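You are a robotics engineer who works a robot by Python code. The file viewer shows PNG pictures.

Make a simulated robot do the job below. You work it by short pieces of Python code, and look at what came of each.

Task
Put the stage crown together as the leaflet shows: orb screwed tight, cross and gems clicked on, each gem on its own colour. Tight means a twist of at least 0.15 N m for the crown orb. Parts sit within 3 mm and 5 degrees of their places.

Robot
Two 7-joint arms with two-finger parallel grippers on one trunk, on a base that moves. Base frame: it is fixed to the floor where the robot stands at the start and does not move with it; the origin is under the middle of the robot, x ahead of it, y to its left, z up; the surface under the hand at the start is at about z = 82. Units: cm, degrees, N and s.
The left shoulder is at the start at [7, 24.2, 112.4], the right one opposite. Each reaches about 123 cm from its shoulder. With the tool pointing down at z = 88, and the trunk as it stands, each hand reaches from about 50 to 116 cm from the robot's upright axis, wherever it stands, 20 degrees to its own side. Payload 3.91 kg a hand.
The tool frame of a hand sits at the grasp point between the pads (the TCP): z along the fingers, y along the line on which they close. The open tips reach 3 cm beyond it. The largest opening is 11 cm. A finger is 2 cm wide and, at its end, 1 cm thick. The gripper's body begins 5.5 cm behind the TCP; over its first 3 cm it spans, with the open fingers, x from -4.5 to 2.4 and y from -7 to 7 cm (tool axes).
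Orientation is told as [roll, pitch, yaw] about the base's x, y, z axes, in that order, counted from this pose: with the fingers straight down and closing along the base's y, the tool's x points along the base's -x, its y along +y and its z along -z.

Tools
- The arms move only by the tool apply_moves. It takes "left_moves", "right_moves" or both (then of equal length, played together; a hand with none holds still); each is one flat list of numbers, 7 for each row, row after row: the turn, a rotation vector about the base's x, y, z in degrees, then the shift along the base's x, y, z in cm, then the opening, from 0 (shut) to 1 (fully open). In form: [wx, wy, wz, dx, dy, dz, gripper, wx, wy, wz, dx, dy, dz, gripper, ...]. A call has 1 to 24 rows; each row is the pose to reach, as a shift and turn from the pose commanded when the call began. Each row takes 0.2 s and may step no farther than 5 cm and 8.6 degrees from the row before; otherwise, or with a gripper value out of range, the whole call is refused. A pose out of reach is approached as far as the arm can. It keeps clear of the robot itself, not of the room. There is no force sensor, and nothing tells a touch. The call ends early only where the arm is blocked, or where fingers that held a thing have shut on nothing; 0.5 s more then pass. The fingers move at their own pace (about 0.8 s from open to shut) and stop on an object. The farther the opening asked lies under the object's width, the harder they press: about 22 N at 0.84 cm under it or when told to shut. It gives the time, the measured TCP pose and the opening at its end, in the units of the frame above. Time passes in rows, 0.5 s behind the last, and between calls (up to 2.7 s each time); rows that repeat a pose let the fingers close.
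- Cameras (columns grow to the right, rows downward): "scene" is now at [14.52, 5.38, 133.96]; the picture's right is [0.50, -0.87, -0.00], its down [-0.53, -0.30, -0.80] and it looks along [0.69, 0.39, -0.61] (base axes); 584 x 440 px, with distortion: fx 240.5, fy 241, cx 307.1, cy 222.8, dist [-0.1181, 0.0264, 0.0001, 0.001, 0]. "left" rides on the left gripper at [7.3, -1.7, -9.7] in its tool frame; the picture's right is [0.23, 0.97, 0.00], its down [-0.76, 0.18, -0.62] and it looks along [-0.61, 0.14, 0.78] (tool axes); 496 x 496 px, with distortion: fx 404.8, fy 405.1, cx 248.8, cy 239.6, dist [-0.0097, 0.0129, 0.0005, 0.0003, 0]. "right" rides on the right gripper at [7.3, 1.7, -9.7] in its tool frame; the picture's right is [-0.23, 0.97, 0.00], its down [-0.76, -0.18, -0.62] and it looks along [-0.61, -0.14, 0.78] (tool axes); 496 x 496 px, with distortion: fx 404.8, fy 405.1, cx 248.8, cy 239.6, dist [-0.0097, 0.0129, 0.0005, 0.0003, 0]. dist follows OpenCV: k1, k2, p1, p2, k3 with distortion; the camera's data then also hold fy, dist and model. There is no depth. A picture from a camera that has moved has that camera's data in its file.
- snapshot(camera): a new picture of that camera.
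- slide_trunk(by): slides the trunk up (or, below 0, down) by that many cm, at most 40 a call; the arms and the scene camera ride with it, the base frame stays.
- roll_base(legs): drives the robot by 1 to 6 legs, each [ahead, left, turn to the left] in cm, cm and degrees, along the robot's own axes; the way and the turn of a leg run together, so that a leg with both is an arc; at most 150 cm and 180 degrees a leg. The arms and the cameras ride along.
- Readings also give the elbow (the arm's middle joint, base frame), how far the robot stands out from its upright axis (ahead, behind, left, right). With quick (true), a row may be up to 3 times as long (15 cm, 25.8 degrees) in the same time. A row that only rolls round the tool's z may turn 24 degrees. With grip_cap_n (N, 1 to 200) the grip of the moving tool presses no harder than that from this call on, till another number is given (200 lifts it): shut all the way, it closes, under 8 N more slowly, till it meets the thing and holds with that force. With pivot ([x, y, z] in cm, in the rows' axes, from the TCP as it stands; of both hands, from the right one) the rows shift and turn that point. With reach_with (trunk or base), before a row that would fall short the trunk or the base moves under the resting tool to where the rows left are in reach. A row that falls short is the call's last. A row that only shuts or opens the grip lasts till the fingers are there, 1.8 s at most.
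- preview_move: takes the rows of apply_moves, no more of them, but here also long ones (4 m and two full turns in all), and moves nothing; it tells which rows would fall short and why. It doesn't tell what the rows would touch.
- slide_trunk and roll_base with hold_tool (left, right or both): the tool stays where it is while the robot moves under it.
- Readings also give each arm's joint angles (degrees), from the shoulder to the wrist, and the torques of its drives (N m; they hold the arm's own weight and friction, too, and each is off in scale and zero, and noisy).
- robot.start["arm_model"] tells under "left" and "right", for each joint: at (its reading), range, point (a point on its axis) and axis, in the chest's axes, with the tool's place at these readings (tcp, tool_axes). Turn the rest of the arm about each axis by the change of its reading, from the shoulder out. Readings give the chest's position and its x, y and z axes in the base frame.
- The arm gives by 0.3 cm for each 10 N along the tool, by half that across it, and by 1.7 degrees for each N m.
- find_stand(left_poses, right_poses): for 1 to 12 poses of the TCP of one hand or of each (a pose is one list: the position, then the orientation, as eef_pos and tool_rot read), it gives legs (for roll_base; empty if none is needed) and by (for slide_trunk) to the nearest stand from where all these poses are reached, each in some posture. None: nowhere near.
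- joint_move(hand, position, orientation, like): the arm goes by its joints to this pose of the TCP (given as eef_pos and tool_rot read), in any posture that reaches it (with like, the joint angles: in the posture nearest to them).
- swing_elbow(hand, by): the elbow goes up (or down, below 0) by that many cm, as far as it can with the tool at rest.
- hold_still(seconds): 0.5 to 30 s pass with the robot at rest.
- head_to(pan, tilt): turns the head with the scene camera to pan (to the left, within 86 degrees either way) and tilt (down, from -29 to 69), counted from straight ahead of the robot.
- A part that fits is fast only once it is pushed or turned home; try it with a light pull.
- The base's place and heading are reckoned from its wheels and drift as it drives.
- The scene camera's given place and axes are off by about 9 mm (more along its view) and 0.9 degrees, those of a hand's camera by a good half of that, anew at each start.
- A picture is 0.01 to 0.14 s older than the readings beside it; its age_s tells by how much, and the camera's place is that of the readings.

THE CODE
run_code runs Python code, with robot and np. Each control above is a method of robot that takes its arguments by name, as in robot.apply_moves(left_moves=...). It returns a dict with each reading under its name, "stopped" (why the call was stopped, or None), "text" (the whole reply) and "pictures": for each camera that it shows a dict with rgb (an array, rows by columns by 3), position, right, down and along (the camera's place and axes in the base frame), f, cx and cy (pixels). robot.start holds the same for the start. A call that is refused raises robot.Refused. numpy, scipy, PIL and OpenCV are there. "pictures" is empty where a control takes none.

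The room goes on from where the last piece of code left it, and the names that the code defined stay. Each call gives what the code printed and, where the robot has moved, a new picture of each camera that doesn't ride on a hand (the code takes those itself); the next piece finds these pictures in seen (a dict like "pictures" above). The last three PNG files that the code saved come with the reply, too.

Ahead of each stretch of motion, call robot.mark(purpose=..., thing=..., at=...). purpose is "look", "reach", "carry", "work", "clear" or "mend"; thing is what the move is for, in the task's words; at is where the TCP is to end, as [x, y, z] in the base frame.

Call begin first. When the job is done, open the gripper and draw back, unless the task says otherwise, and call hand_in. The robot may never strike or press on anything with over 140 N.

Request:
begin()

```text
The code runs in /workdir/runs/start0.
clock: 0.0
left_eef_pos: [55.38, 63.44, 110.68]
left_tool_rot: [-0.2, 0.1, 0.0]
left_finger_gap: 10.99
left_joint angles: [23.8, 97.2, -8.4, 113.0, 102.1, -101.3, 22.3]
left_joint torques: [14.73, 38.92, 20.75, -3.41, 0.14, -0.14, -0.39]
left_elbow: [7.79, 77.72, 119.58]
right_eef_pos: [73.86, 4.39, 110.16]
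right_tool_rot: [-0.1, 0.0, 0.0]
right_finger_gap: 10.99
right_joint angles: [89.0, 21.6, -69.8, 98.3, -88.4, 109.5, -103.2]
right_joint torques: [50.61, 2.38, 19.34, 2.95, -0.4, -0.62, -0.7]
right_elbow: [58.81, -40.7, 112.82]
trunk travel left (down, up): [-56.9, 37.1]
robot x, y, heading: [0.13, -0.05, -0.2]
stands out: [79.3, 27.0, 86.8, 49.1]
chest position: [0.91, 0.4, 112.32]
chest axes: [[1.0, 0.0, -0.008], [0.0, 1.0, -0.0041], [0.008, 0.0041, 1.0]]
head pan, tilt: [29.7, 36.8]
at 0 s; pictures: scene
```

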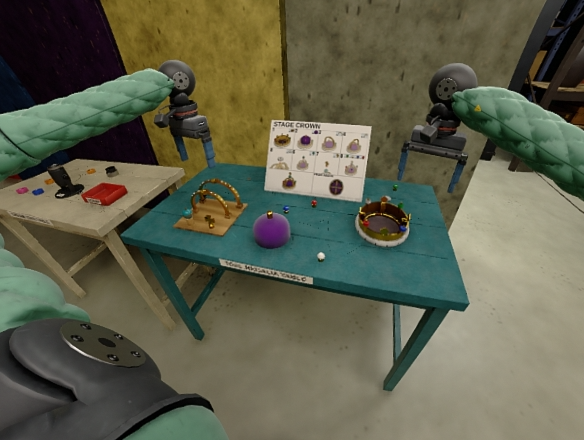

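```python
import cv2, json
from PIL import Image
print(robot.start.keys())
print(robot.start['arm_model'])
def sv(p,name,s=2,crop=None):
    a=p['rgb'] if isinstance(p,dict) else p
    if crop: a=a[crop[1]:crop[3],crop[0]:crop[2]]
    a=cv2.resize(a,None,fx=s,fy=s,interpolation=cv2.INTER_CUBIC)
    Image.fromarray(a).save(name)
P={}
for c in ['scene','left','right']:
    r=robot.snapshot(camera=c)
    P[c]=r['pictures'][c]
    print({k:v for k,v in P[c].items() if k!='rgb'})
sv(P['scene'],'s.png',4,(150,100,450,300))
sv(P['left'],'l.png');sv(P['right'],'r.png')
```

```text
dict_keys(['stopped', 'text', 'clock', 'left_eef_pos', 'left_tool_rot', 'left_finger_gap', 'left_joint angles', 'left_joint torques', 'left_elbow', 'right_eef_pos', 'right_tool_rot', 'right_finger_gap', 'right_joint angles', 'right_joint torques', 'right_elbow', 'trunk travel left (down, up)', 'robot x, y, heading', 'stands out', 'chest position', 'chest axes', 'head pan, tilt', 'pictures', 'arm_model'])
{'left': {'at': [23.75, 97.23, -8.35, 112.99, 102.15, -101.3, 22.32], 'range': [[-66.0, 170.0], [-23.0, 147.0], [-147.0, 147.0], [2.0, 144.0], [-164.0, 164.0], [-115.0, 115.0], [-172.0, 172.0]], 'point': [[6.1, 15.12, 0.19], [6.1, 23.79, 0.22], [5.26, 39.87, 2.15], [6.88, 77.47, 7.67], [22.55, 74.95, 11.76], [53.28, 62.34, 18.76], [53.36, 62.38, 13.27]], 'axis': [[0.0, -1.0, -0.0041], [0.912, -0.0017, 0.4101], [0.0516, -0.9916, -0.1188], [0.2701, 0.1284, -0.9542], [-0.9053, 0.3715, -0.2062], [-0.3775, -0.926, -0.0109], [-0.0138, -0.0061, 0.9999]], 'slides': [False, False, False, False, False, False, False], 'tcp': [53.55, 62.46, -0.23], 'tool_axes': [[-0.9999, -0.0023, -0.0139], [-0.0024, 1.0, 0.0061], [0.0138, 0.0061, -0.9999]]}, 'right': {'at': [89.02, 21.62, -69.79, 98.32, -88.36, 109.51, -103.24],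 'range': [[-66.0, 170.0], [-23.0, 147.0], [-147.0, 147.0], [2.0, 144.0], [-164.0, 164.0], [-115.0, 115.0], [-172.0, 172.0]], 'point': [[6.1, -16.05, 0.06], [6.1, -24.71, 0.02], [21.18, -30.69, -0.14], [57.67, -41.4, 0.77], [64.64, -27.67, 6.4], [71.79, 3.4, 18.07], [71.87, 3.44, 12.57]], 'axis': [[0.0, -1.0, -0.0041], [-0.0091, 0.0041, -1.0], [0.9296, -0.3683, -0.01], [-0.1187, -0.325, 0.9382], [0.2107, 0.9151, 0.3437], [-0.9733, 0.229, -0.0132], [0.0152, 0.007, -0.9999]], 'slides': [False, False, False, False, False, False, False], 'tcp': [72.08, 3.53, -0.93], 'tool_axes': [[-0.9999, 0.0, -0.0152], [-0.0001, 1.0, 0.007], [0.0152, 0.007, -0.9999]]}}
{'position': array([ 14.52,   5.38, 133.96]), 'right': array([ 4.962e-01, -8.682e-01, -4.000e-04]), 'down': array([-0.5265, -0.3005, -0.7953]), 'along': array([ 0.6904,  0.3948, -0.6062]), 'f': 240.5, 'cx': 307.1, 'cy': 222.8, 'fy': 241.0, 'dist': array([-1.181e-01,  2.640e-02,  1.000e-04,  1.000e-03,  0.000e+00]), 'model': 'radial', 'age_s': 0.099}
{'position': array([ 48.11,  61.64, 120.27]), 'right': array([-0.2288,  0.9735, -0.0015]), 'down': array([0.7632, 0.1803, 0.6205]), 'along': array([ 0.6043,  0.1408, -0.7843]), 'f': 404.8, 'cx': 248.8, 'cy': 239.6, 'fy': 405.1, 'dist': array([-0.0097,  0.0129,  0.0005,  0.0003,  0.    ]), 'model': 'radial', 'age_s': 0.129}
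{'position': array([ 66.5 ,   6.22, 119.94]), 'right': array([2.275e-01, 9.737e-01, 8.000e-04]), 'down': array([ 0.762 , -0.1785,  0.6225]), 'along': array([ 0.6063, -0.1411, -0.7827]), 'f': 404.8, 'cx': 248.8, 'cy': 239.6, 'fy': 405.1, 'dist': array([-0.0097,  0.0129,  0.0005,  0.0003,  0.    ]), 'model': 'radial', 'age_s': 0.105}
at 0 s; pictures: s.png, l.png, r.png
```

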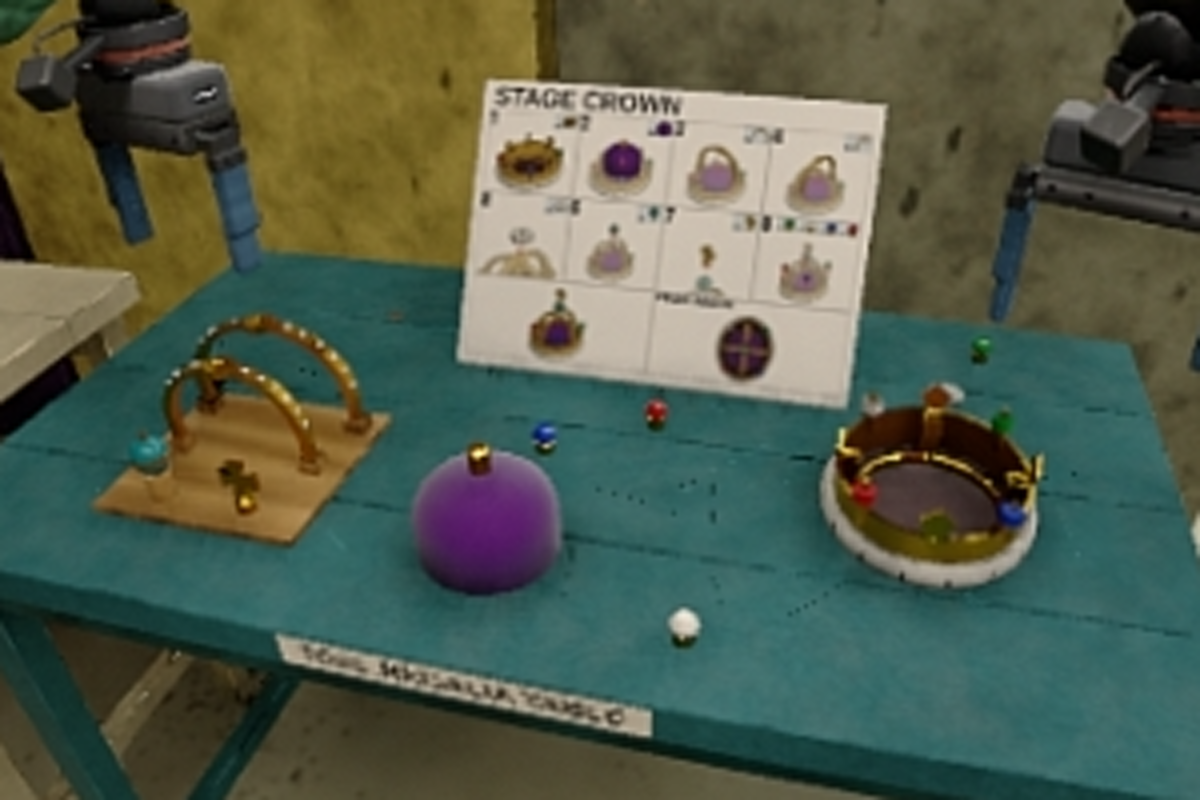

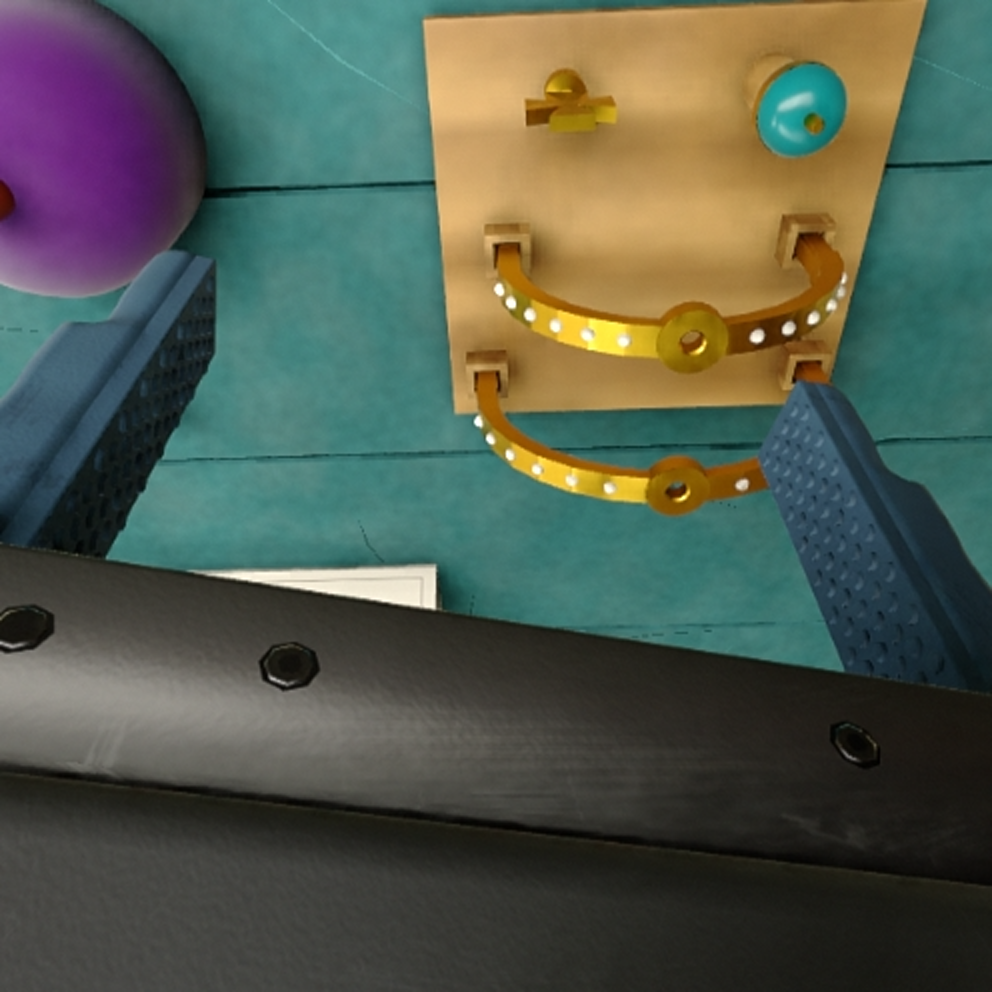

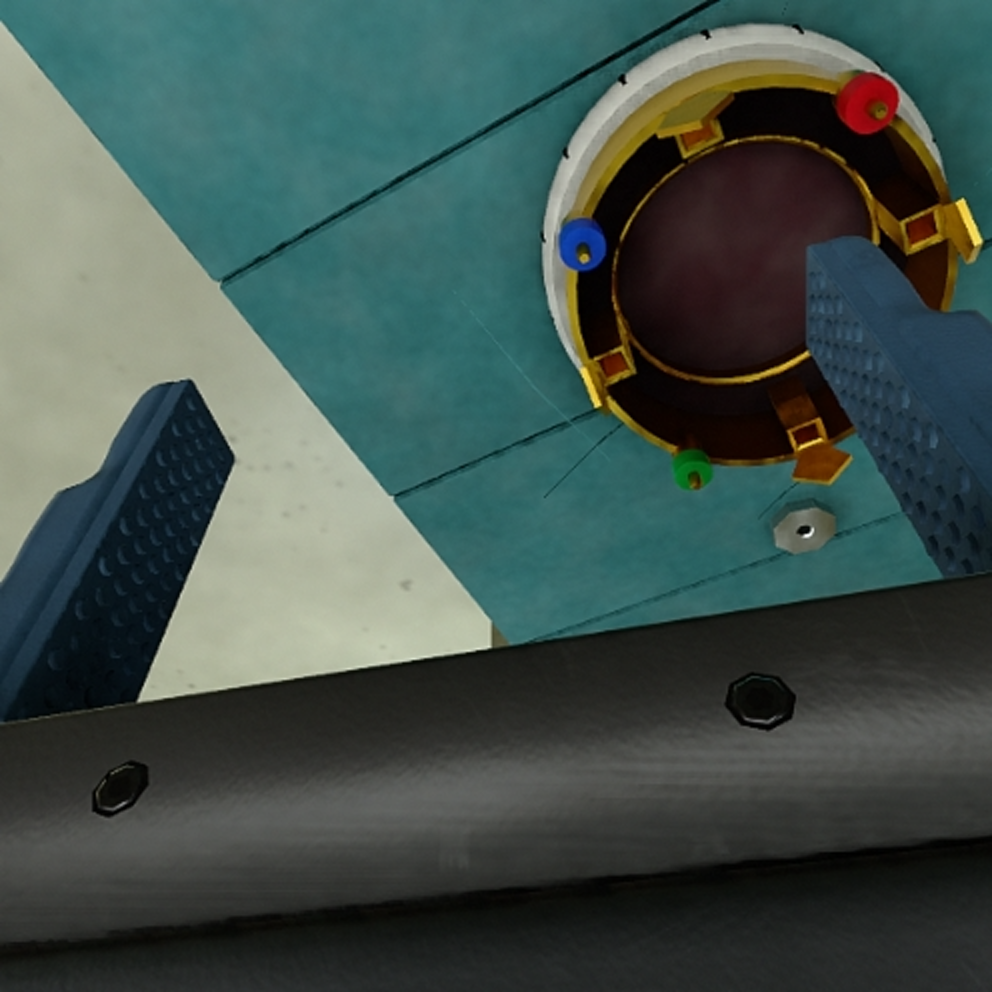

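```python
def ray(p,u,v):
    K=np.array([[p['f'],0,p['cx']],[0,p.get('fy',p['f']),p['cy']],[0,0,1]])
    x,y=cv2.undistortPointsIter(np.array([[[u,v]]],float),K,np.array(p['dist']),None,None,(3,50,1e-9))[0,0]
    d=p['right']*x+p['down']*y+p['along']
    return np.array(p['position'],float),d/np.linalg.norm(d)
def hit(p,u,v,z):
    o,d=ray(p,u,v); return o+d*(z-o[2])/d[2]
def proj(p,X):
    X=np.atleast_2d(np.array(X,float))-p['position']
    c=np.stack([X@p['right'],X@p['down'],X@p['along']],1)
    K=np.array([[p['f'],0,p['cx']],[0,p.get('fy',p['f']),p['cy']],[0,0,1]])
    return cv2.projectPoints(c,np.zeros(3),np.zeros(3),K,np.array(p['dist']))[0][:,0,:]
def tri(obs):
    A=np.zeros((3,3));b=np.zeros(3);R=[]
    for p,u,v in obs:
        o,d=ray(p,u,v);M=np.eye(3)-np.outer(d,d);A+=M;b+=M@o;R.append((o,M))
    X=np.linalg.solve(A,b)
    return X,[round(float(np.linalg.norm(M@(X-o))),2) for o,M in R]
np.set_printoptions(precision=2,suppress=True)
S=P['scene']
for n,(u,v) in dict(leafBL=(458,360),leafBR=(848,405),blue=(545,450),red=(656,426),white=(684,643),green=(981,360),washer=(950,393),band=(928,520),cap=(487,545),b1=(97,503),b2=(292,543),b3=(390,415),tfr=(1130,345),tfl=(265,255)).items():
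    print(n,hit(S,150+u/4,100+v/4,82))
print(hit(S,468,304,82),hit(S,122,236,82))
# avg scene frames
acc=[robot.snapshot(camera='scene')['pictures']['scene']['rgb'].astype(float) for i in range(8)]
A=np.mean(acc,0).astype(np.uint8)
sv(A,'s.png',10,(260,115,378,206))
sv(P['left']['rgb'][::-1,::-1].copy(),'l.png',4,(20,220,300,496))
sv(P['right']['rgb'][::-1,::-1].copy(),'r.png',4,(0,200,250,496))
print(robot.snapshot(camera='scene')['text'])
```

```text
leafBL [84.96 67.12 82.  ]
leafBR [97.29 26.99 82.  ]
blue [75.36 49.25 82.  ]
red [84.15 42.09 82.  ]
white [59.67 26.47 82.  ]
green [113.83  17.19  82.  ]
washer [105.01  18.43  82.  ]
band [83.   14.65 82.  ]
cap [61.46 45.79 82.  ]
b1 [48.16 80.4  82.  ]
b2 [53.35 60.34 82.  ]
b3 [72.76 66.26 82.  ]
tfr [126.79   2.56  82.  ]
tfl [ 95.16 108.58  82.  ]
[ 64.3  -13.99  82.  ] [34.27 92.69 82.  ]
taken
at 0 s; pictures: s.png, l.png, r.png
```

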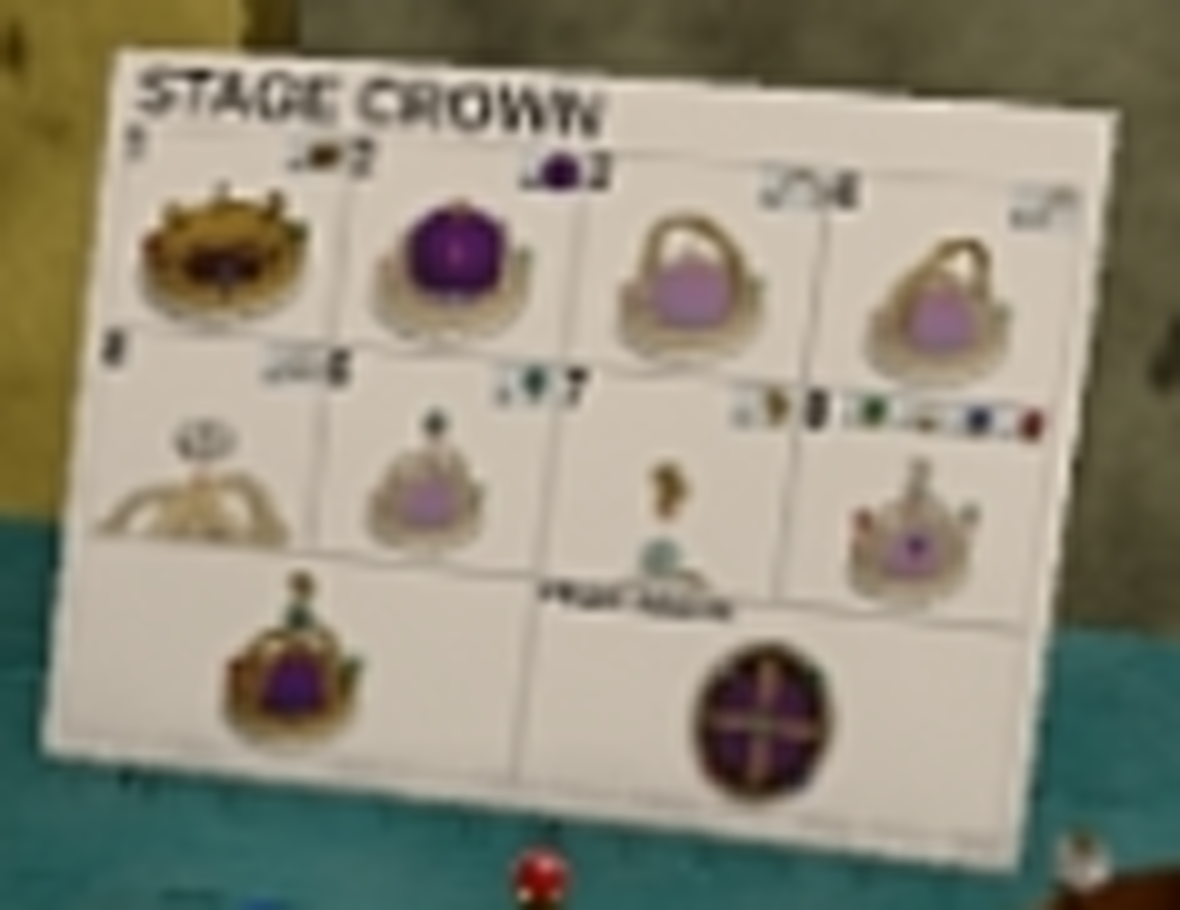

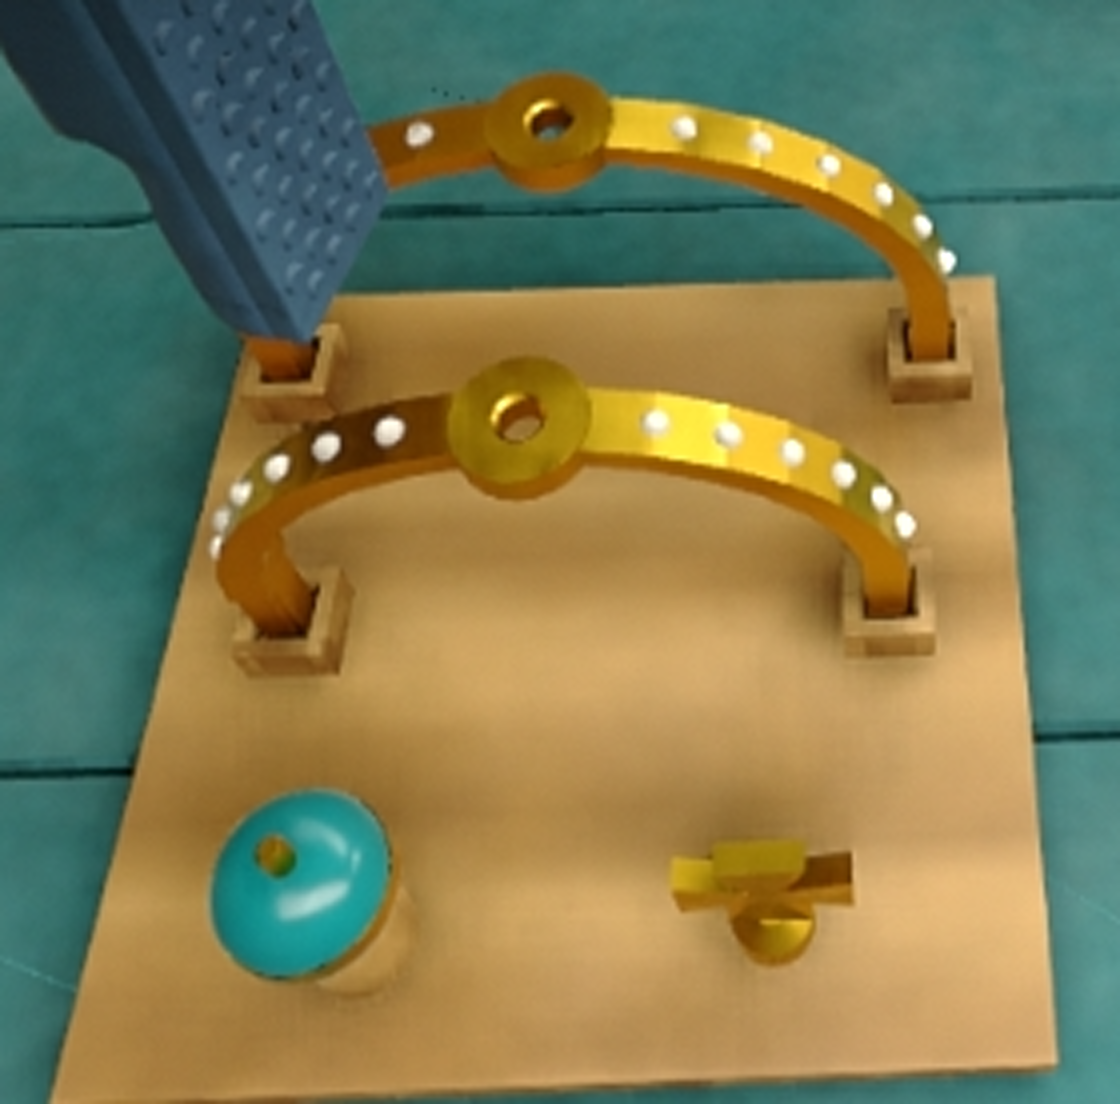

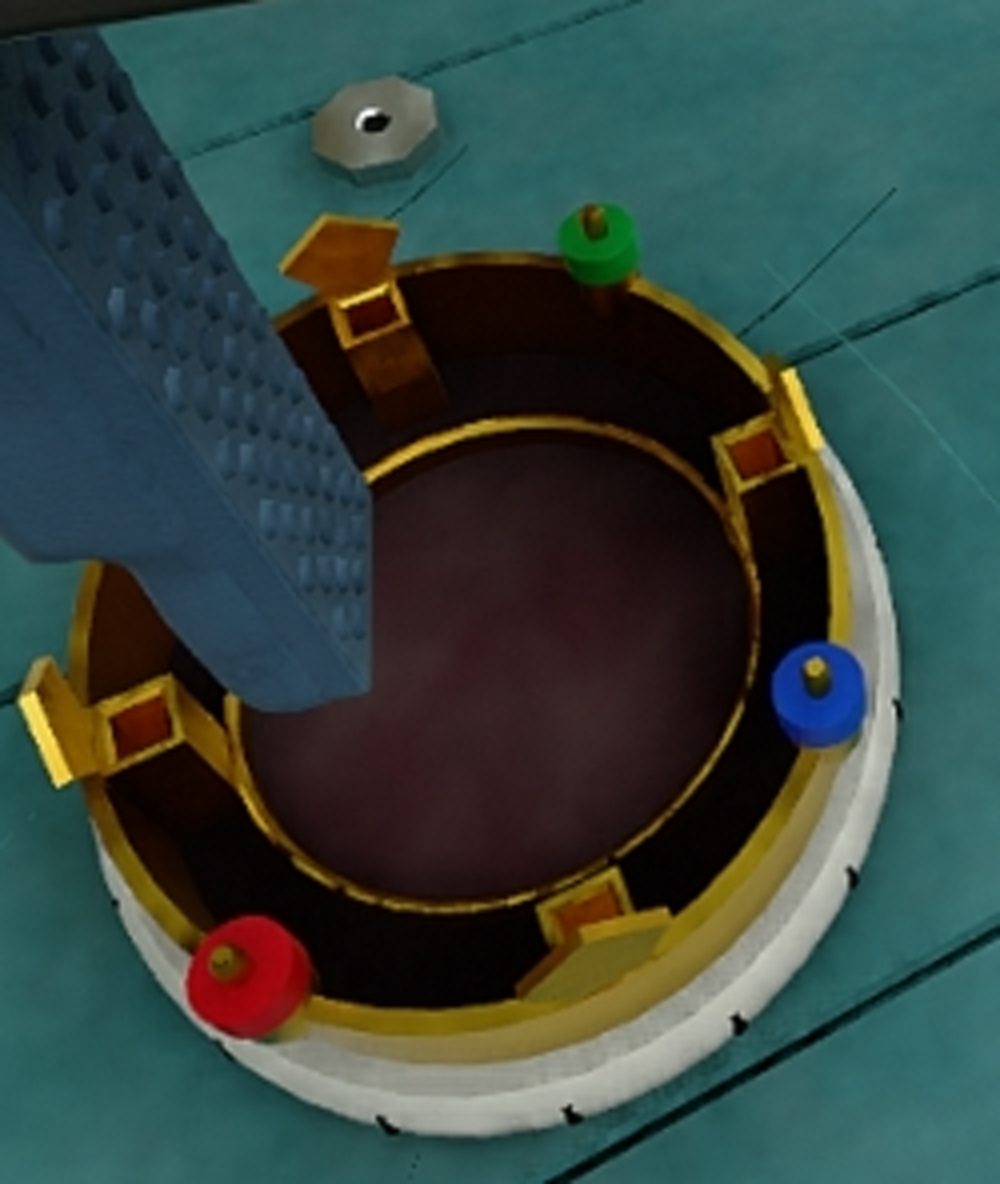

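```python
from scipy.spatial.transform import Rotation as Rot, Slerp
from scipy.optimize import least_squares
L0=P['left'];R0=P['right']
cs=np.array([(44,752),(1018,868),(1118,110),(117,47)])/10+[260,115]-0.45
def rect(x):
    o=np.array([x[0],x[1],82.1]);a=np.radians(x[2]);t=np.radians(x[3])
    ex=np.array([np.sin(a),-np.cos(a),0]);fw=np.array([np.cos(a),np.sin(a),0]);up=fw*np.sin(t)+np.array([0,0,1])*np.cos(t)
    return np.array([o,o+ex*x[4],o+ex*x[4]+up*x[5],o+up*x[5]])
s=least_squares(lambda x:(proj(S,rect(x))-cs).ravel(),[85,67,16,20,42,30]);print(s.x,s.fun);LF=rect(s.x);print(LF)
print('leaf corner',tri([(S,*cs[0]),(L0,218,282.5)]))
def sp(u,v): return (S,150+(u+.5)/4-.5,100+(v+.5)/4-.5)
def hp(p,u,v,s=2): return (p,(u+.5)/s-.5,(v+.5)/s-.5)
print('board',tri([sp(292,540),hp(L0,423,18)]),tri([sp(390,413),hp(L0,455,414)]))
print('orb pin',tri([sp(140,436),hp(L0,816,126)]))
print('arch near',tri([sp(213,368),hp(L0,693,343)]))
print('arch far',tri([sp(257,320),hp(L0,678,490)]))
print('cross top',tri([sp(230,463),hp(L0,573,122)]))
print('blue post',tri([sp(1013,511),hp(R0,581,248)]))
print('red post',tri([sp(864,488),hp(R0,871,105)]))
print('green post',tri([sp(1003,419),hp(R0,693,472)]))
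print('washer',tri([sp(949,390),hp(R0,805,530)]))
RD=np.diag([-1.,1,-1])
def Rm(rpy): return Rot.from_euler('xyz',rpy,degrees=True).as_matrix()@RD
def rpy(R): return Rot.from_matrix(R@RD.T).as_euler('xyz',degrees=True)
for h,p in(('left',L0),('right',R0)):
    R=Rm(robot.start[h+'_tool_rot']);t=np.array(robot.start[h+'_eef_pos'])
    with np.printoptions(precision=4): print(robot.start[h+'_tool_rot'],R.T@(p['position']-t),R.T@p['right'],R.T@p['down'],R.T@p['along'])
print(robot.snapshot(camera='left').keys())
print(robot.find_stand(right_poses=[[113.8,17.2,85.5,0,0,20]])['text'])
print(robot.find_stand(left_poses=[[113.8,17.2,85.5,0,0,0]])['text'])
```

```text
[84.89 67.36 16.64 30.46 41.98 30.34] [ 0.01 -0.02  0.03  0.02 -0.04  0.02 -0.   -0.02]
[[ 84.89  67.36  82.1 ]
 [ 96.91  27.14  82.1 ]
 [111.65  31.54 108.26]
 [ 99.63  71.76 108.26]]
leaf corner (array([83.82, 66.11, 83.29]), [0.34, 0.34])
board (array([53.88, 60.15, 82.53]), [0.57, 0.57]) (array([71.97, 65.04, 83.61]), [0.44, 0.44])
orb pin (array([52.7 , 75.42, 88.72]), [0.94, 0.94])
arch near (array([59.93, 72.57, 92.98]), [1.08, 1.08])
arch far (array([65.99, 73.66, 94.54]), [0.68, 0.68])
cross top (array([54.86, 66.67, 87.73]), [0.87, 0.87])
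blue post (array([80.31,  7.35, 87.59]), [0.8, 0.8])
red post (array([77.63, 18.98, 87.01]), [0.69, 0.69])
green post (array([93.4 , 10.97, 87.57]), [0.84, 0.84])
washer (array([103.49,  17.82,  83.04]), [0.79, 0.79])
[-0.2, 0.1, 0.0] [ 7.2867 -1.8334 -9.571 ] [ 0.2288  0.9735 -0.0015] [-0.7621  0.1781 -0.6225] [-0.6057  0.1435  0.7827]
[-0.1, 0.0, 0.0] [ 7.36    1.8129 -9.7832] [-0.2275  0.9737 -0.0025] [-0.762  -0.1796 -0.6222] [-0.6063 -0.1397  0.7829]
dict_keys(['stopped', 'text', 'taken', 'pictures'])
legs: [[30.0, 15.0, 0.0]]
by: 0.0
legs: [[30.0, 0.0, 0.0]]
by: 0.0
at 0 s; pictures: scene
```

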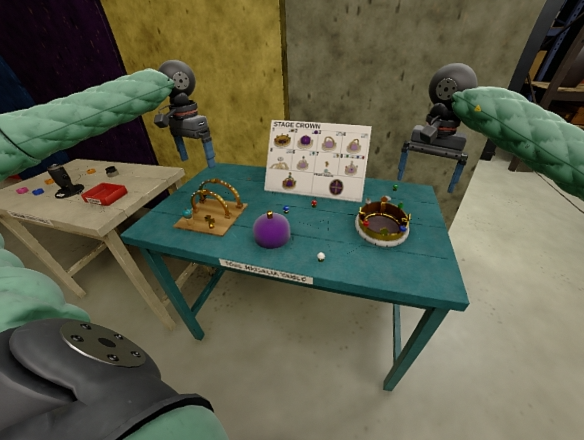

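```python
robot.mark(purpose='reach',thing='crown parts on the table',at=robot.start['left_eef_pos'])
r=robot.roll_base(legs=[[11,1.5,16]],hold_tool='both');print(r['text'])
robot.mark(purpose='look',thing='crown parts on the table',at=r['left_eef_pos'])
r=robot.head_to(pan=8,tilt=40);print(r['text'])
last=r
for c in ['left','right']:
    P[c]=robot.snapshot(camera=c)['pictures'][c]
    R=Rm(r[c+'_tool_rot']);t=np.array(r[c+'_eef_pos']);p=P[c]
    with np.printoptions(precision=4): print(p['position'],R.T@(p['position']-t),R.T@p['right'],R.T@p['down'],R.T@p['along'])
sv(P['left'],'l.png');sv(P['right'],'r.png')
```

```text
clock: 4.3
left_eef_pos: [55.41, 63.33, 110.6]
left_tool_rot: [-0.3, 0.0, 0.1]
left_finger_gap: 10.99
left_joint angles: [-14.5, 115.8, 21.3, 120.0, 114.1, -81.8, 20.8]
left_joint torques: [20.84, 33.93, 18.98, -6.5, -0.09, 0.06, -0.32]
left_elbow: [6.91, 76.97, 135.76]
right_eef_pos: [73.81, 4.3, 110.2]
right_tool_rot: [-0.2, -0.1, 0.0]
right_finger_gap: 10.99
right_joint angles: [85.6, 45.8, -63.6, 122.8, -80.1, 111.1, -86.1]
right_joint torques: [38.04, 5.17, 17.4, -1.54, -0.5, -0.22, -0.85]
right_elbow: [72.52, -42.58, 111.18]
trunk travel left (down, up): [-57.0, 37.0]
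robot x, y, heading: [10.7, 3.23, 16.0]
stands out: [66.4, 27.0, 82.5, 69.7]
chest position: [11.44, 3.43, 112.44]
chest axes: [[0.962, 0.273, -0.0076], [-0.273, 0.962, -0.0018], [0.0068, 0.0038, 1.0]]
head pan, tilt: [29.7, 36.8]
clock: 5.6
left_eef_pos: [55.42, 63.3, 110.62]
left_tool_rot: [-0.3, 0.0, 0.1]
left_finger_gap: 10.99
left_joint angles: [-14.5, 115.8, 21.3, 120.0, 114.1, -81.8, 20.8]
left_joint torques: [19.54, 31.77, 17.39, -8.07, 0.01, 0.04, -0.43]
left_elbow: [6.64, 77.24, 135.54]
right_eef_pos: [73.81, 4.26, 110.19]
right_tool_rot: [-0.2, -0.1, 0.0]
right_finger_gap: 10.99
right_joint angles: [85.6, 45.9, -63.6, 122.8, -80.1, 111.1, -86.1]
right_joint torques: [38.84, 4.38, 17.52, -0.88, -0.26, -0.47, -0.59]
right_elbow: [72.52, -42.58, 111.18]
trunk travel left (down, up): [-57.0, 37.0]
robot x, y, heading: [10.69, 3.23, 16.0]
stands out: [66.4, 27.0, 82.5, 69.8]
chest position: [11.44, 3.4, 112.44]
chest axes: [[0.962, 0.2729, -0.0076], [-0.2729, 0.962, -0.0016], [0.0069, 0.0036, 1.0]]
head pan, tilt: [8.0, 39.9]
[ 48.16  61.59 120.25] [ 7.263  -1.7477 -9.621 ] [ 0.229   0.9735 -0.0023] [-0.7621  0.1777 -0.6225] [-0.6056  0.1443  0.7827]
[ 66.41   5.94 119.96] [ 7.3829  1.6458 -9.7887] [-0.2287  0.9735 -0.0008] [-0.7624 -0.1796 -0.6218] [-0.6053 -0.1417  0.7833]
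at 6 s; pictures: scene, l.png, r.png
```

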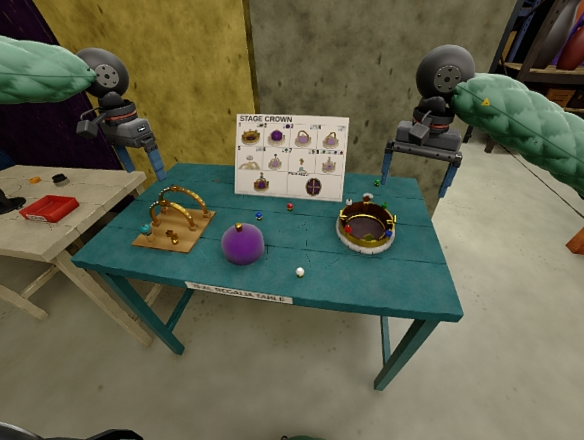

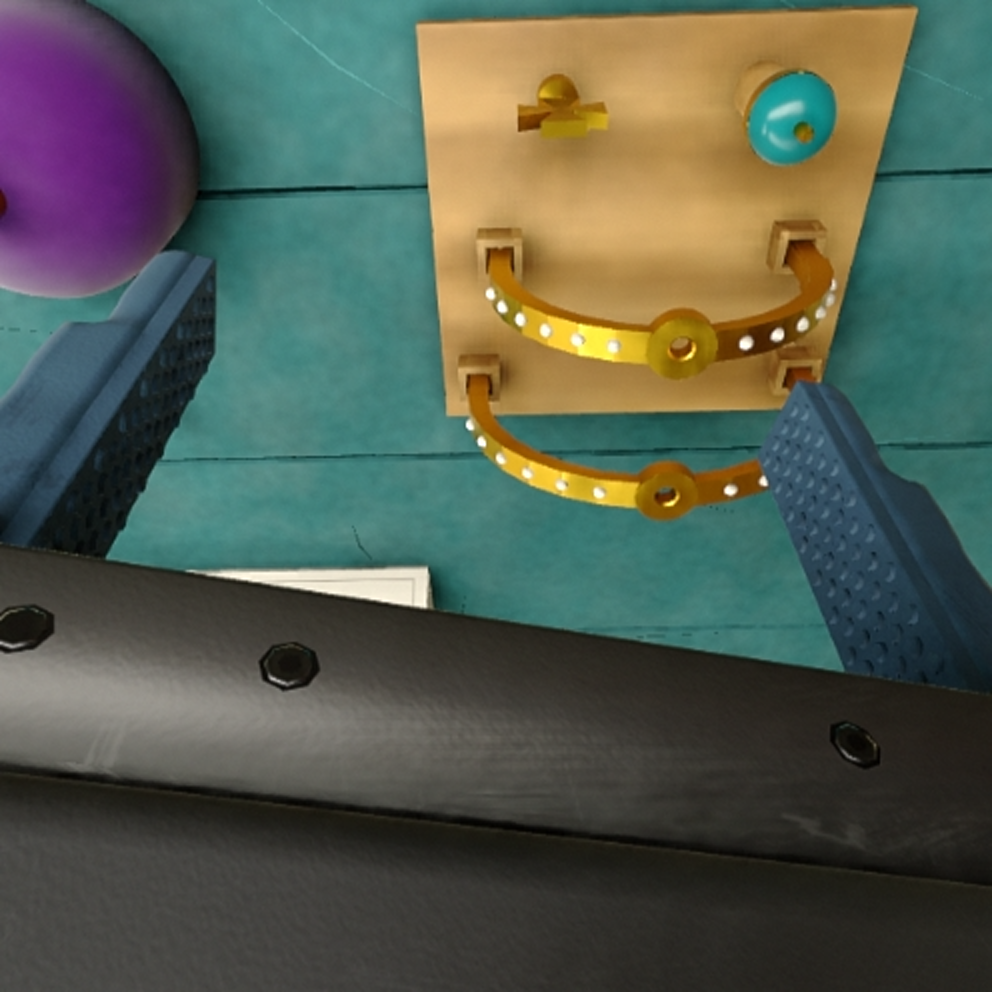

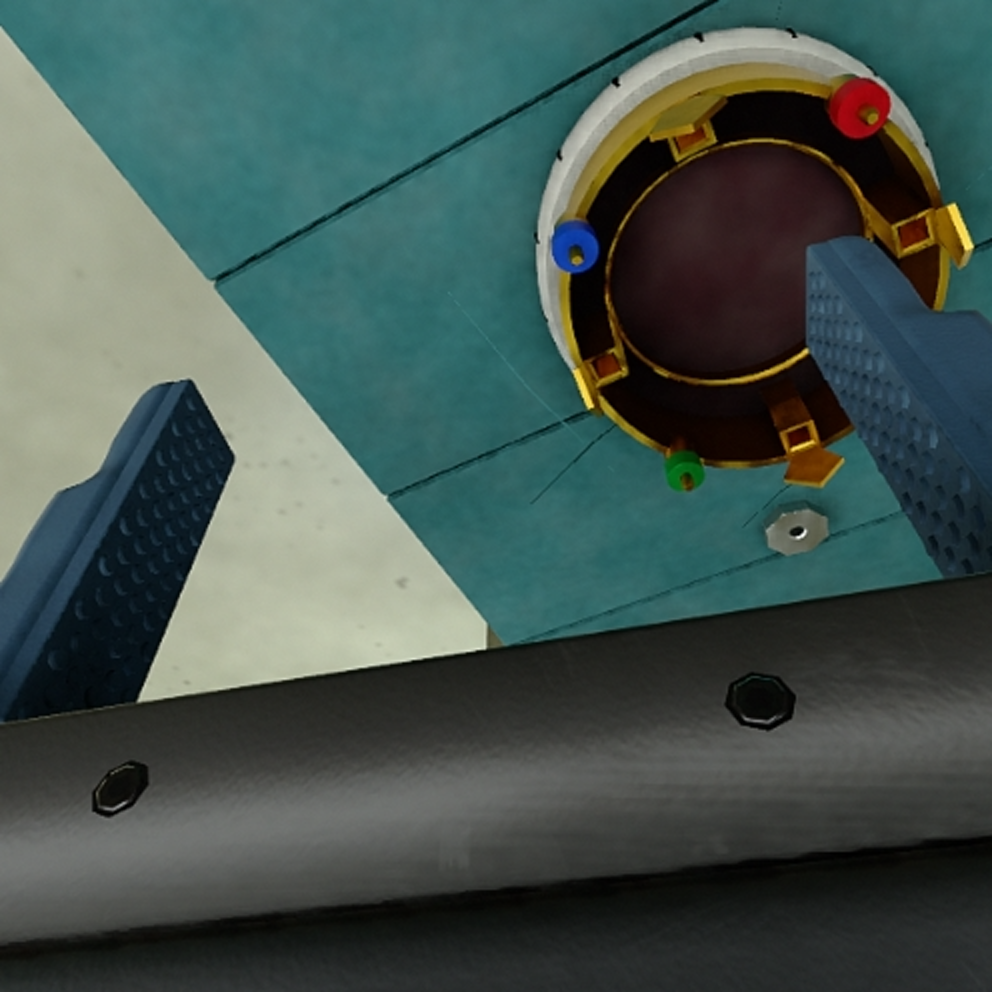

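```python
LOG=[]   # all pictures since the base moved
CMD={h:dict(p=np.array(last[h+'_eef_pos'],float),R=Rm(last[h+'_tool_rot']),g=1.0) for h in('left','right')}
def snap(c,n=4):
    ps=[robot.snapshot(camera=c)['pictures'][c] for i in range(n)]
    p=dict(ps[-1]);p['rgb']=np.mean([q['rgb'] for q in ps],0).round().astype(np.uint8);p['cam']=c
    p['rd']={k:v for k,v in last.items() if k not in('pictures','text')}
    p['cmd']={h:{k:np.copy(v) for k,v in CMD[h].items()} for h in CMD}
    p['id']=len(LOG);LOG.append(p);print('pic',p['id'],c);return p
for c in['scene','left','right']: snap(c)
def path(h,wps,v=4.0,w=7.5,blend=3,nmin=2):
    # wps: list of (pos,R,grip); None keeps. returns list of (p,R,g), eased, with rounded corners
    c=CMD[h];pts=[(c['p'],c['R'],c['g'])]
    for p,R,g in wps:
        q=pts[-1];pts.append((q[0] if p is None else np.array(p,float),q[1] if R is None else R,q[2] if g is None else g))
    vs=np.broadcast_to(v,len(wps))
    T=[0]
    for a,b,vv in zip(pts,pts[1:],vs):
        ang=np.degrees(Rot.from_matrix(b[1]@a[1].T).magnitude())
        T.append(T[-1]+max(np.linalg.norm(b[0]-a[0])/vv,ang/w,0.3))
    T=np.array(T);dt=0.02;k=max(int(min(blend,max(T[-1],1))/dt),1)
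    ts=np.clip(np.arange(-k,int(T[-1]/dt)+k+2)*dt,0,T[-1])
    Pp=np.stack([np.interp(ts,T,[q[0][i] for q in pts]) for i in range(3)],1)
    G=np.interp(ts,T,[q[2] for q in pts])
    Q=Slerp(T,Rot.from_matrix([q[1] for q in pts]))(ts).as_quat()
    for i in range(1,len(Q)):
        if Q[i]@Q[i-1]<0:Q[i]*=-1
    A=np.c_[Pp,G,Q];A=np.stack([np.convolve(A[:,i],np.ones(k)/k,'valid') for i in range(8)],1)
    n=max(int(np.ceil(len(A)*dt-0.15)),nmin);idx=np.round(np.linspace(0,len(A)-1,n+1)).astype(int)[1:]
    out=[(A[i,:3],Rot.from_quat(A[i,4:]).as_matrix(),float(np.clip(A[i,3],0,1))) for i in idx]
    out[-1]=pts[-1];return out
def rows(h,seq):
    c=CMD[h];o=[]
    for p,R,g in seq:o+=list(Rot.from_matrix(R@c['R'].T).as_rotvec(degrees=True))+list(p-c['p'])+[g]
    return [float(x) for x in o]
def show(r,hs=('left','right')):
    for h in hs:
        print(h,'t',r['clock'],'pos',r[h+'_eef_pos'],'rot',r[h+'_tool_rot'],'gap',r[h+'_finger_gap'],'| cmd',CMD[h]['p'],rpy(CMD[h]['R']),'\n   q',r[h+'_joint angles'],'tau',r[h+'_joint torques'],'elbow',r[h+'_elbow'])
def play(quiet=False,cap=None,**seqs):
    global last
    n=max(len(s) for s in seqs.values())
    seqs={h:list(s)+[s[-1]]*(n-len(s)) for h,s in seqs.items()}
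    for i in range(0,n,24):
        kw={h+'_moves':rows(h,s[i:i+24]) for h,s in seqs.items()}
        if cap:kw['grip_cap_n']=cap
        r=robot.apply_moves(**kw);last=r
        if r['stopped']:
            print('STOPPED',r['text'])
            for h,s in seqs.items():CMD[h].update(p=np.array(r[h+'_eef_pos']),R=Rm(r[h+'_tool_rot']))
            raise RuntimeError('stopped')
        for h,s in seqs.items():
            p,R,g=s[i:i+24][-1];CMD[h]=dict(p=np.array(p,float),R=R,g=g)
    if not quiet:print(n,'rows');show(r,seqs.keys())
    return r
def prev(h,wps):
    print(robot.preview_move(**{h+'_moves':rows(h,[(np.array(p,float),R,g) for p,R,g in wps])})['text'])
CAM0={'left':(np.array([7.3,-1.72,-9.7]),np.array([[.2287,.9735,0],[-.7622,.179,-.6221],[-.6056,.1423,.7829]]).T),
      'right':(np.array([7.3,1.72,-9.7]),np.array([[-.2287,.9735,0],[-.7622,-.179,-.6221],[-.6056,-.1423,.7829]]).T)}
def vcam(h,p,R):
    t,C=CAM0[h];q={k:L0[k] for k in('f','fy','cx','cy','dist')};M=R@C
    q.update(position=np.array(p)+R@t,right=M[:,0],down=M[:,1],along=M[:,2]);return q
LFc=LF+[-1,-1.5,0]
for p,e in[((72,46,111),(0,-35,2)),((73,45,111),(0,-36,2)),((73,45,111),(-5,-36,5)),((73,45,111),(5,-36,0))]:
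    print(proj(vcam('left',p,Rm(e)),LFc).ravel())
prev('left',[((73,45,111),Rm((0,-36,2)),1),((61,45,94),Rm((0,0,0)),1),((85,15,100),Rm((0,0,0)),1)])
prev('right',[((112.5,16,85.3),Rm((0,0,20)),1)])
```

```text
pic 0 scene
pic 1 left
pic 2 right
[481.4    3.35  33.12 -16.42  44.1  277.22 420.01 323.37]
[505.18  -9.74  40.73 -29.99  52.58 271.57 434.99 319.64]
[526.99  10.04  66.87 -35.75  57.15 261.54 435.7  336.35]
[478.22 -26.66   8.28 -28.56  42.13 279.82 426.8  302.29]
left hand would fall short: row 3 (row 3: joint 1, 2 at its end (1 is at the shoulder); short by 16.3 cm and 0.0 degrees; another posture of the arm reaches the last pose; with reach_with the robot looks for a place from which the rows are in reach)
every row is in reach
at 6 s; pictures: scene
```

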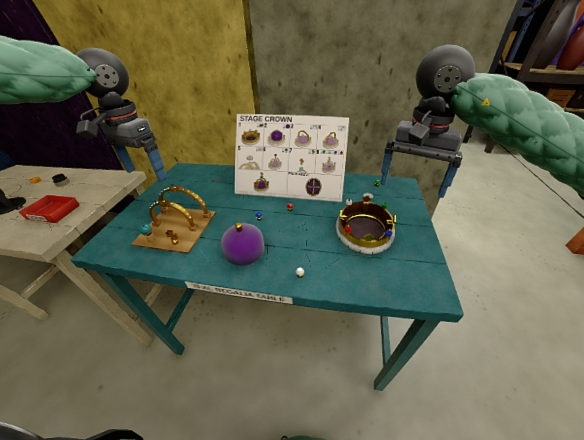

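```python
AM=robot.start['arm_model']
def fk(h,q,rd=None):
    rd=rd or last;m=AM[h];R=np.eye(3);t=np.zeros(3);pts=[];axs=[]
    for i in range(7):
        a=np.array(m['axis'][i]);a=a/np.linalg.norm(a);p=np.array(m['point'][i])
        pts.append(R@p+t);axs.append(R@a)
        Ri=Rot.from_rotvec(a*np.radians(q[i]-m['at'][i])).as_matrix()
        t=t+R@(p-Ri@p);R=R@Ri
    C=np.array(rd['chest axes']).T;c=np.array(rd['chest position'])
    return C@(R@np.array(m['tcp'])+t)+c,C@R@np.array(m['tool_axes']).T,np.array(pts)@C.T+c,np.array(axs)@C.T
for h in('left','right'):
    p,R,pts,_=fk(h,last[h+'_joint angles']);print(p,rpy(R),pts[1],pts[3])
def ik(h,p,R,q0,ez=None):
    lo,hi=np.array(AM[h]['range']).T
    def f(q):
        a,B,pts,_=fk(h,q)
        return np.r_[a-p,Rot.from_matrix(B@R.T).as_rotvec(degrees=True),(q-q0)*1e-3,0 if ez is None else (pts[3][2]-ez)*0.1]
    s=least_squares(f,np.clip(q0,lo+1,hi-1),bounds=(lo,hi));return s.x,np.abs(s.fun[:6]).max(),fk(h,s.x)[2][3]
q0=np.array([90,55,-70,115,95,-100,20.])
for p,e in[((72,45,110.5),(-2,-34,3)),((61,45,94),(0,0,0)),((85,15,100),(0,0,0)),((60,72,94),(0,0,-76)),((60,72,105),(0,0,-76)),((52.7,75,88),(0,0,0)),((52.7,75,100),(0,0,0)),((103,17,85),(0,0,0)),((59,26,85),(0,0,0))]:
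    for ez in(112,120):print(p,e,*ik('left',np.array(p),Rm(e),q0,ez))
qa=np.array(last['left_joint angles']);qb=ik('left',np.array((72,45,110.5)),Rm((-2,-34,3)),q0,116)[0]
for s in np.linspace(0,1,9):
    p,R,pts,_=fk('left',qa+(qb-qa)*s);print(p,rpy(R),pts[3])
```

```text
[ 54.65  62.62 111.35] [ 0.19 -0.26  0.26] [ 10.81  27.95 112.58] [  6.88  76.76 135.8 ]
[ 73.12   3.57 110.67] [ 0.18 -0.45 -0.11] [ 24.05 -18.71 112.45] [ 72.53 -42.91 110.96]
(72, 45, 110.5) (-2, -34, 3) [ 86.1   59.56 -68.47 124.53  73.57 -82.94  50.39] 4.404184343798079e-05 [ 27.82  79.41 112.  ]
(72, 45, 110.5) (-2, -34, 3) [104.43  61.29 -90.11 124.53  77.43 -73.4   52.91] 9.169299291045263e-05 [ 25.61  79.57 119.99]
(61, 45, 94) (0, 0, 0) [ 88.22  62.5  -87.45 127.23  90.02 -91.15  48.89] 3.861863262955012e-05 [ 25.39  80.15 111.99]
(61, 45, 94) (0, 0, 0) [ 106.85   61.2  -109.12  127.24   93.95  -81.66   48.56] 7.823876968870991e-05 [ 25.51  79.6  119.98]
(85, 15, 100) (0, 0, 0) [ 88.69  19.24 -81.42  95.35  89.58 -98.09  60.16] 6.116061812555529e-05 [ 57.18  56.02 112.  ]
(85, 15, 100) (0, 0, 0) [ 98.36  19.63 -93.69  95.35  97.83 -88.28  59.53] 5.731667792474582e-05 [ 56.52  56.14 119.99]
(60, 72, 94) (0, 0, -76) [ 86.01  77.88 -85.09 109.7   89.69 -91.18 -60.04] 0.00010270539752355035 [ 11.    82.15 111.99]
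(60, 72, 94) (0, 0, -76) [ 123.39   75.14 -128.57  109.71   95.8   -81.55  -60.5 ] 0.0002093138510659287 [ 11.39  81.64 119.96]
(60, 72, 105) (0, 0, -76) [  82.88   76.13  -69.17  108.3    92.93 -103.69  -59.6 ] 0.00010766631352510103 [ 12.47  82.12 112.  ]
(60, 72, 105) (0, 0, -76) [ 121.14   75.89 -113.68  108.31   99.13  -93.96  -60.63] 0.0001690040209822996 [ 11.06  81.65 119.96]
(52.7, 75, 88) (0, 0, 0) [ 84.72  85.99 -90.88 113.62  87.33 -84.48  11.92] 6.205202826947698e-05 [  3.34  81.63 111.97]
(52.7, 75, 88) (0, 0, 0) [ 136.94   82.95 -147.    113.6    90.79  -78.5    12.04] 0.03406465066322539 [  4.12  81.56 116.91]
(52.7, 75, 100) (0, 0, 0) [ 73.25  85.54 -65.23 113.51  92.19 -97.87  12.02] 0.00011821345616169765 [  3.58  81.66 112.03]
(52.7, 75, 100) (0, 0, 0) [ 149.78   82.88 -147.    113.5    96.81  -89.87   11.4 ] 0.01739091096981582 [  3.06  81.24 118.68]
(103, 17, 85) (0, 0, 0) [  90.09    6.33 -100.9    61.42   95.45  -80.38   38.79] 0.0001688184175634433 [ 62.27  44.98 111.99]
(103, 17, 85) (0, 0, 0) [  99.79    2.7  -120.13   61.42  114.18  -69.6    35.84] 0.0002715560441259868 [ 62.66  41.95 119.97]
(59, 26, 85) (0, 0, 0) [  90.07   43.03 -101.53  132.32   82.28  -81.36   74.03] 8.362658547866886e-05 [ 41.9   72.35 111.99]
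(59, 26, 85) (0, 0, 0) [ 101.67   40.22 -114.17  132.32   85.47  -71.65   75.1 ] 0.00012268443975926857 [ 43.26  70.74 119.99]
[ 54.65  62.62 111.35] [ 0.19 -0.26  0.26] [  6.88  76.76 135.8 ]
[ 51.54  67.63 110.43] [-1.33 -5.51  8.84] [  0.69  78.   130.74]
[ 50.28  70.1  108.14] [-4.72 -9.79 15.13] [ -2.52  79.15 124.32]
[ 51.4   70.07 105.51] [ -8.68 -13.25  18.92] [ -2.49  80.23 117.76]
[ 54.7   67.74 103.63] [-12.02 -16.44  20.14] [  0.57  81.17 112.25]
[ 59.36  63.47 103.23] [-13.76 -19.93  18.92] [  6.04  81.81 108.81]
[ 64.35  57.77 104.49] [-13.09 -24.08  15.53] [ 12.97  81.93 108.17]
[ 68.74  51.33 107.1 ] [ -9.35 -28.89  10.19] [ 20.22  81.29 110.61]
[ 72.   45.  110.5] [ -2. -34.   3.] [ 26.65  79.68 115.99]
at 6 s; pictures: none, as the robot has not moved
```

```python
tp=np.array((72,45,110.5));te=(-2,-34,3)
qb=ik('left',tp,Rm(te),q0,114)[0]
robot.mark(purpose='look',thing='leaflet',at=list(tp))
last=robot.joint_move(hand='left',position=list(tp),orientation=list(te),like=[float(x) for x in qb]);print(last['text'])
CMD['left']=dict(p=tp,R=Rm(te),g=1.0)
p=snap('left',8)
def up(p): return p['rgb'][::-1,::-1].copy()
sv(up(p),'l.png',3,(0,170,496,496))
R=Rm(te)
with np.printoptions(precision=4): print(p['position'],R.T@(p['position']-tp),R.T@p['right'],R.T@p['down'],R.T@p['along'])
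```

```text
clock: 13.8
left_eef_pos: [71.89, 44.95, 110.55]
left_tool_rot: [-2.4, -33.8, 3.4]
left_finger_gap: 10.99
left_joint angles: [88.8, 60.0, -70.5, 125.6, 74.5, -82.5, 51.8]
left_joint torques: [33.78, 1.21, 20.05, -3.11, -0.38, 0.21, -0.49]
left_elbow: [27.48, 79.64, 112.92]
right_eef_pos: [73.85, 4.3, 110.15]
right_tool_rot: [-0.2, -0.1, 0.0]
right_finger_gap: 10.99
right_joint angles: [85.7, 45.8, -63.6, 123.0, -80.0, 111.1, -85.9]
right_joint torques: [38.98, 4.16, 17.23, -0.39, -0.31, -0.39, -0.47]
right_elbow: [72.56, -42.54, 111.19]
trunk travel left (down, up): [-57.0, 37.0]
robot x, y, heading: [10.69, 3.23, 16.0]
stands out: [74.4, 27.0, 78.2, 69.8]
chest position: [11.57, 3.3, 112.45]
chest axes: [[0.962, 0.2729, -0.0087], [-0.2729, 0.962, -0.0008], [0.0082, 0.0031, 1.0]]
head pan, tilt: [8.0, 39.9]
pic 3 left
[ 60.65  43.07 114.43] [ 7.2828 -1.6694 -9.6003] [0.2318 0.9728 0.0032] [-0.7637  0.184  -0.6188] [-0.6026  0.1409  0.7856]
at 14 s; pictures: scene, l.png
```

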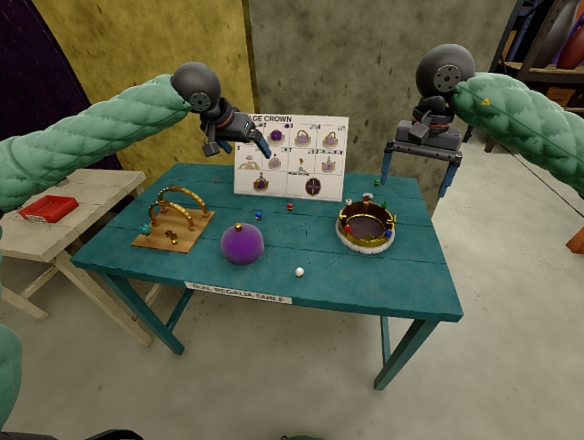

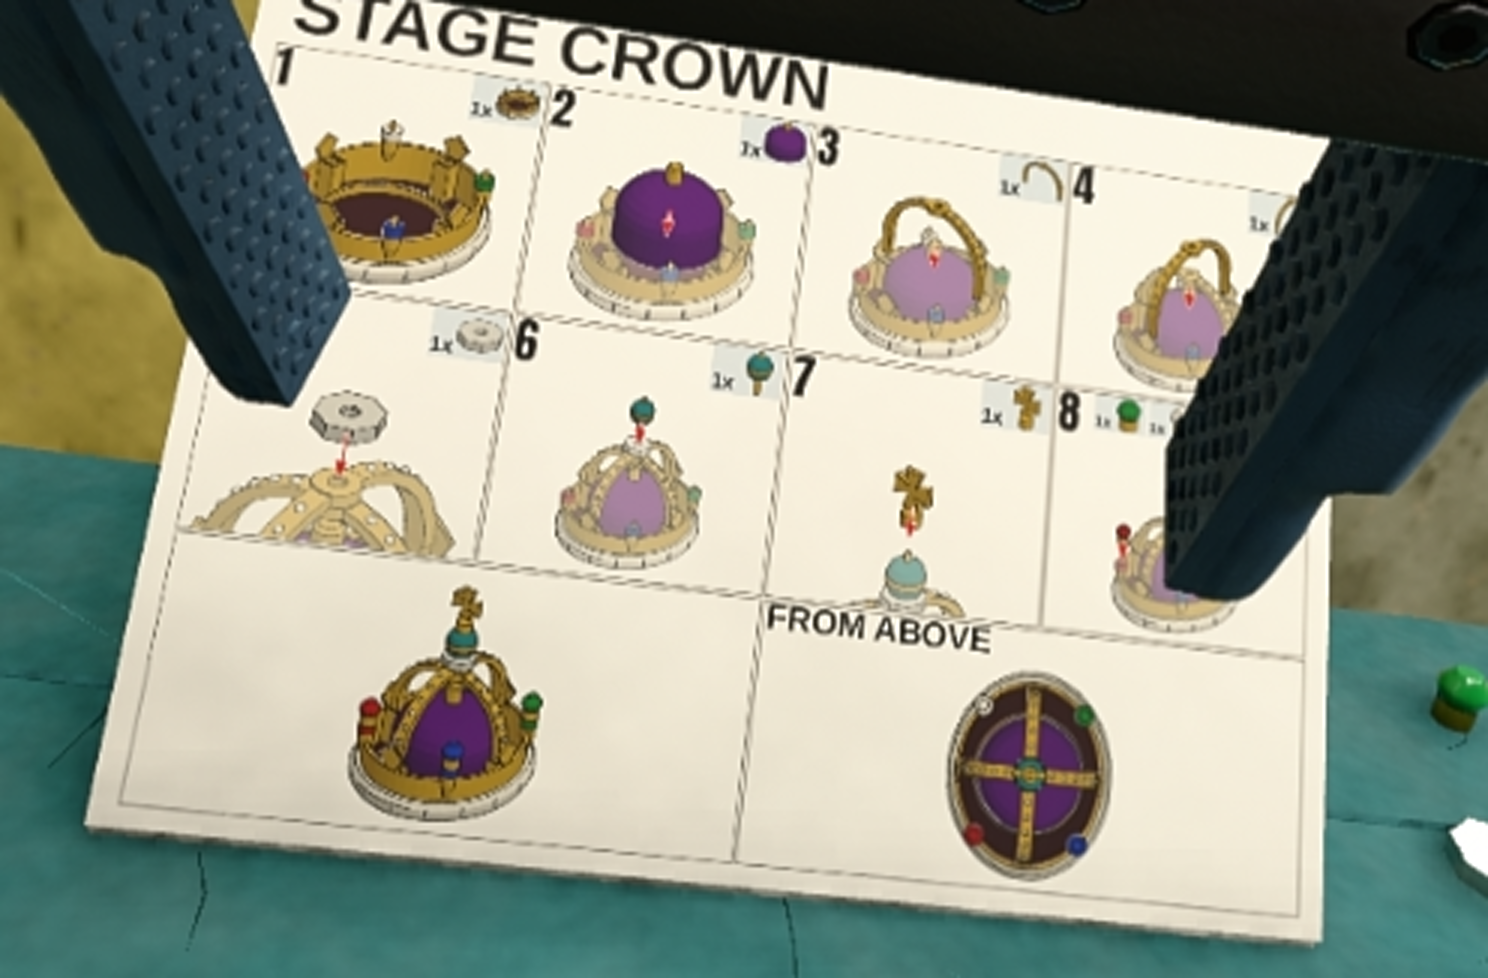

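```python
U=up(LOG[3])
def cr(x0,y0,x1,y1,s=8): return cv2.resize(U[170+y0//3:170+y1//3,x0//3:x1//3],None,fx=s,fy=s,interpolation=cv2.INTER_LANCZOS4)
Image.fromarray(cr(810,120,1320,420)).save('a.png')
Image.fromarray(np.hstack([cr(330,570,570,840),cr(915,630,1155,900)])).save('b.png')
Image.fromarray(np.hstack([cr(270,300,510,600,6),cr(540,330,790,630,6),cr(840,360,1050,660,6)])).save('c.png')
```

```text
at 14 s; pictures: a.png, b.png, c.png
```

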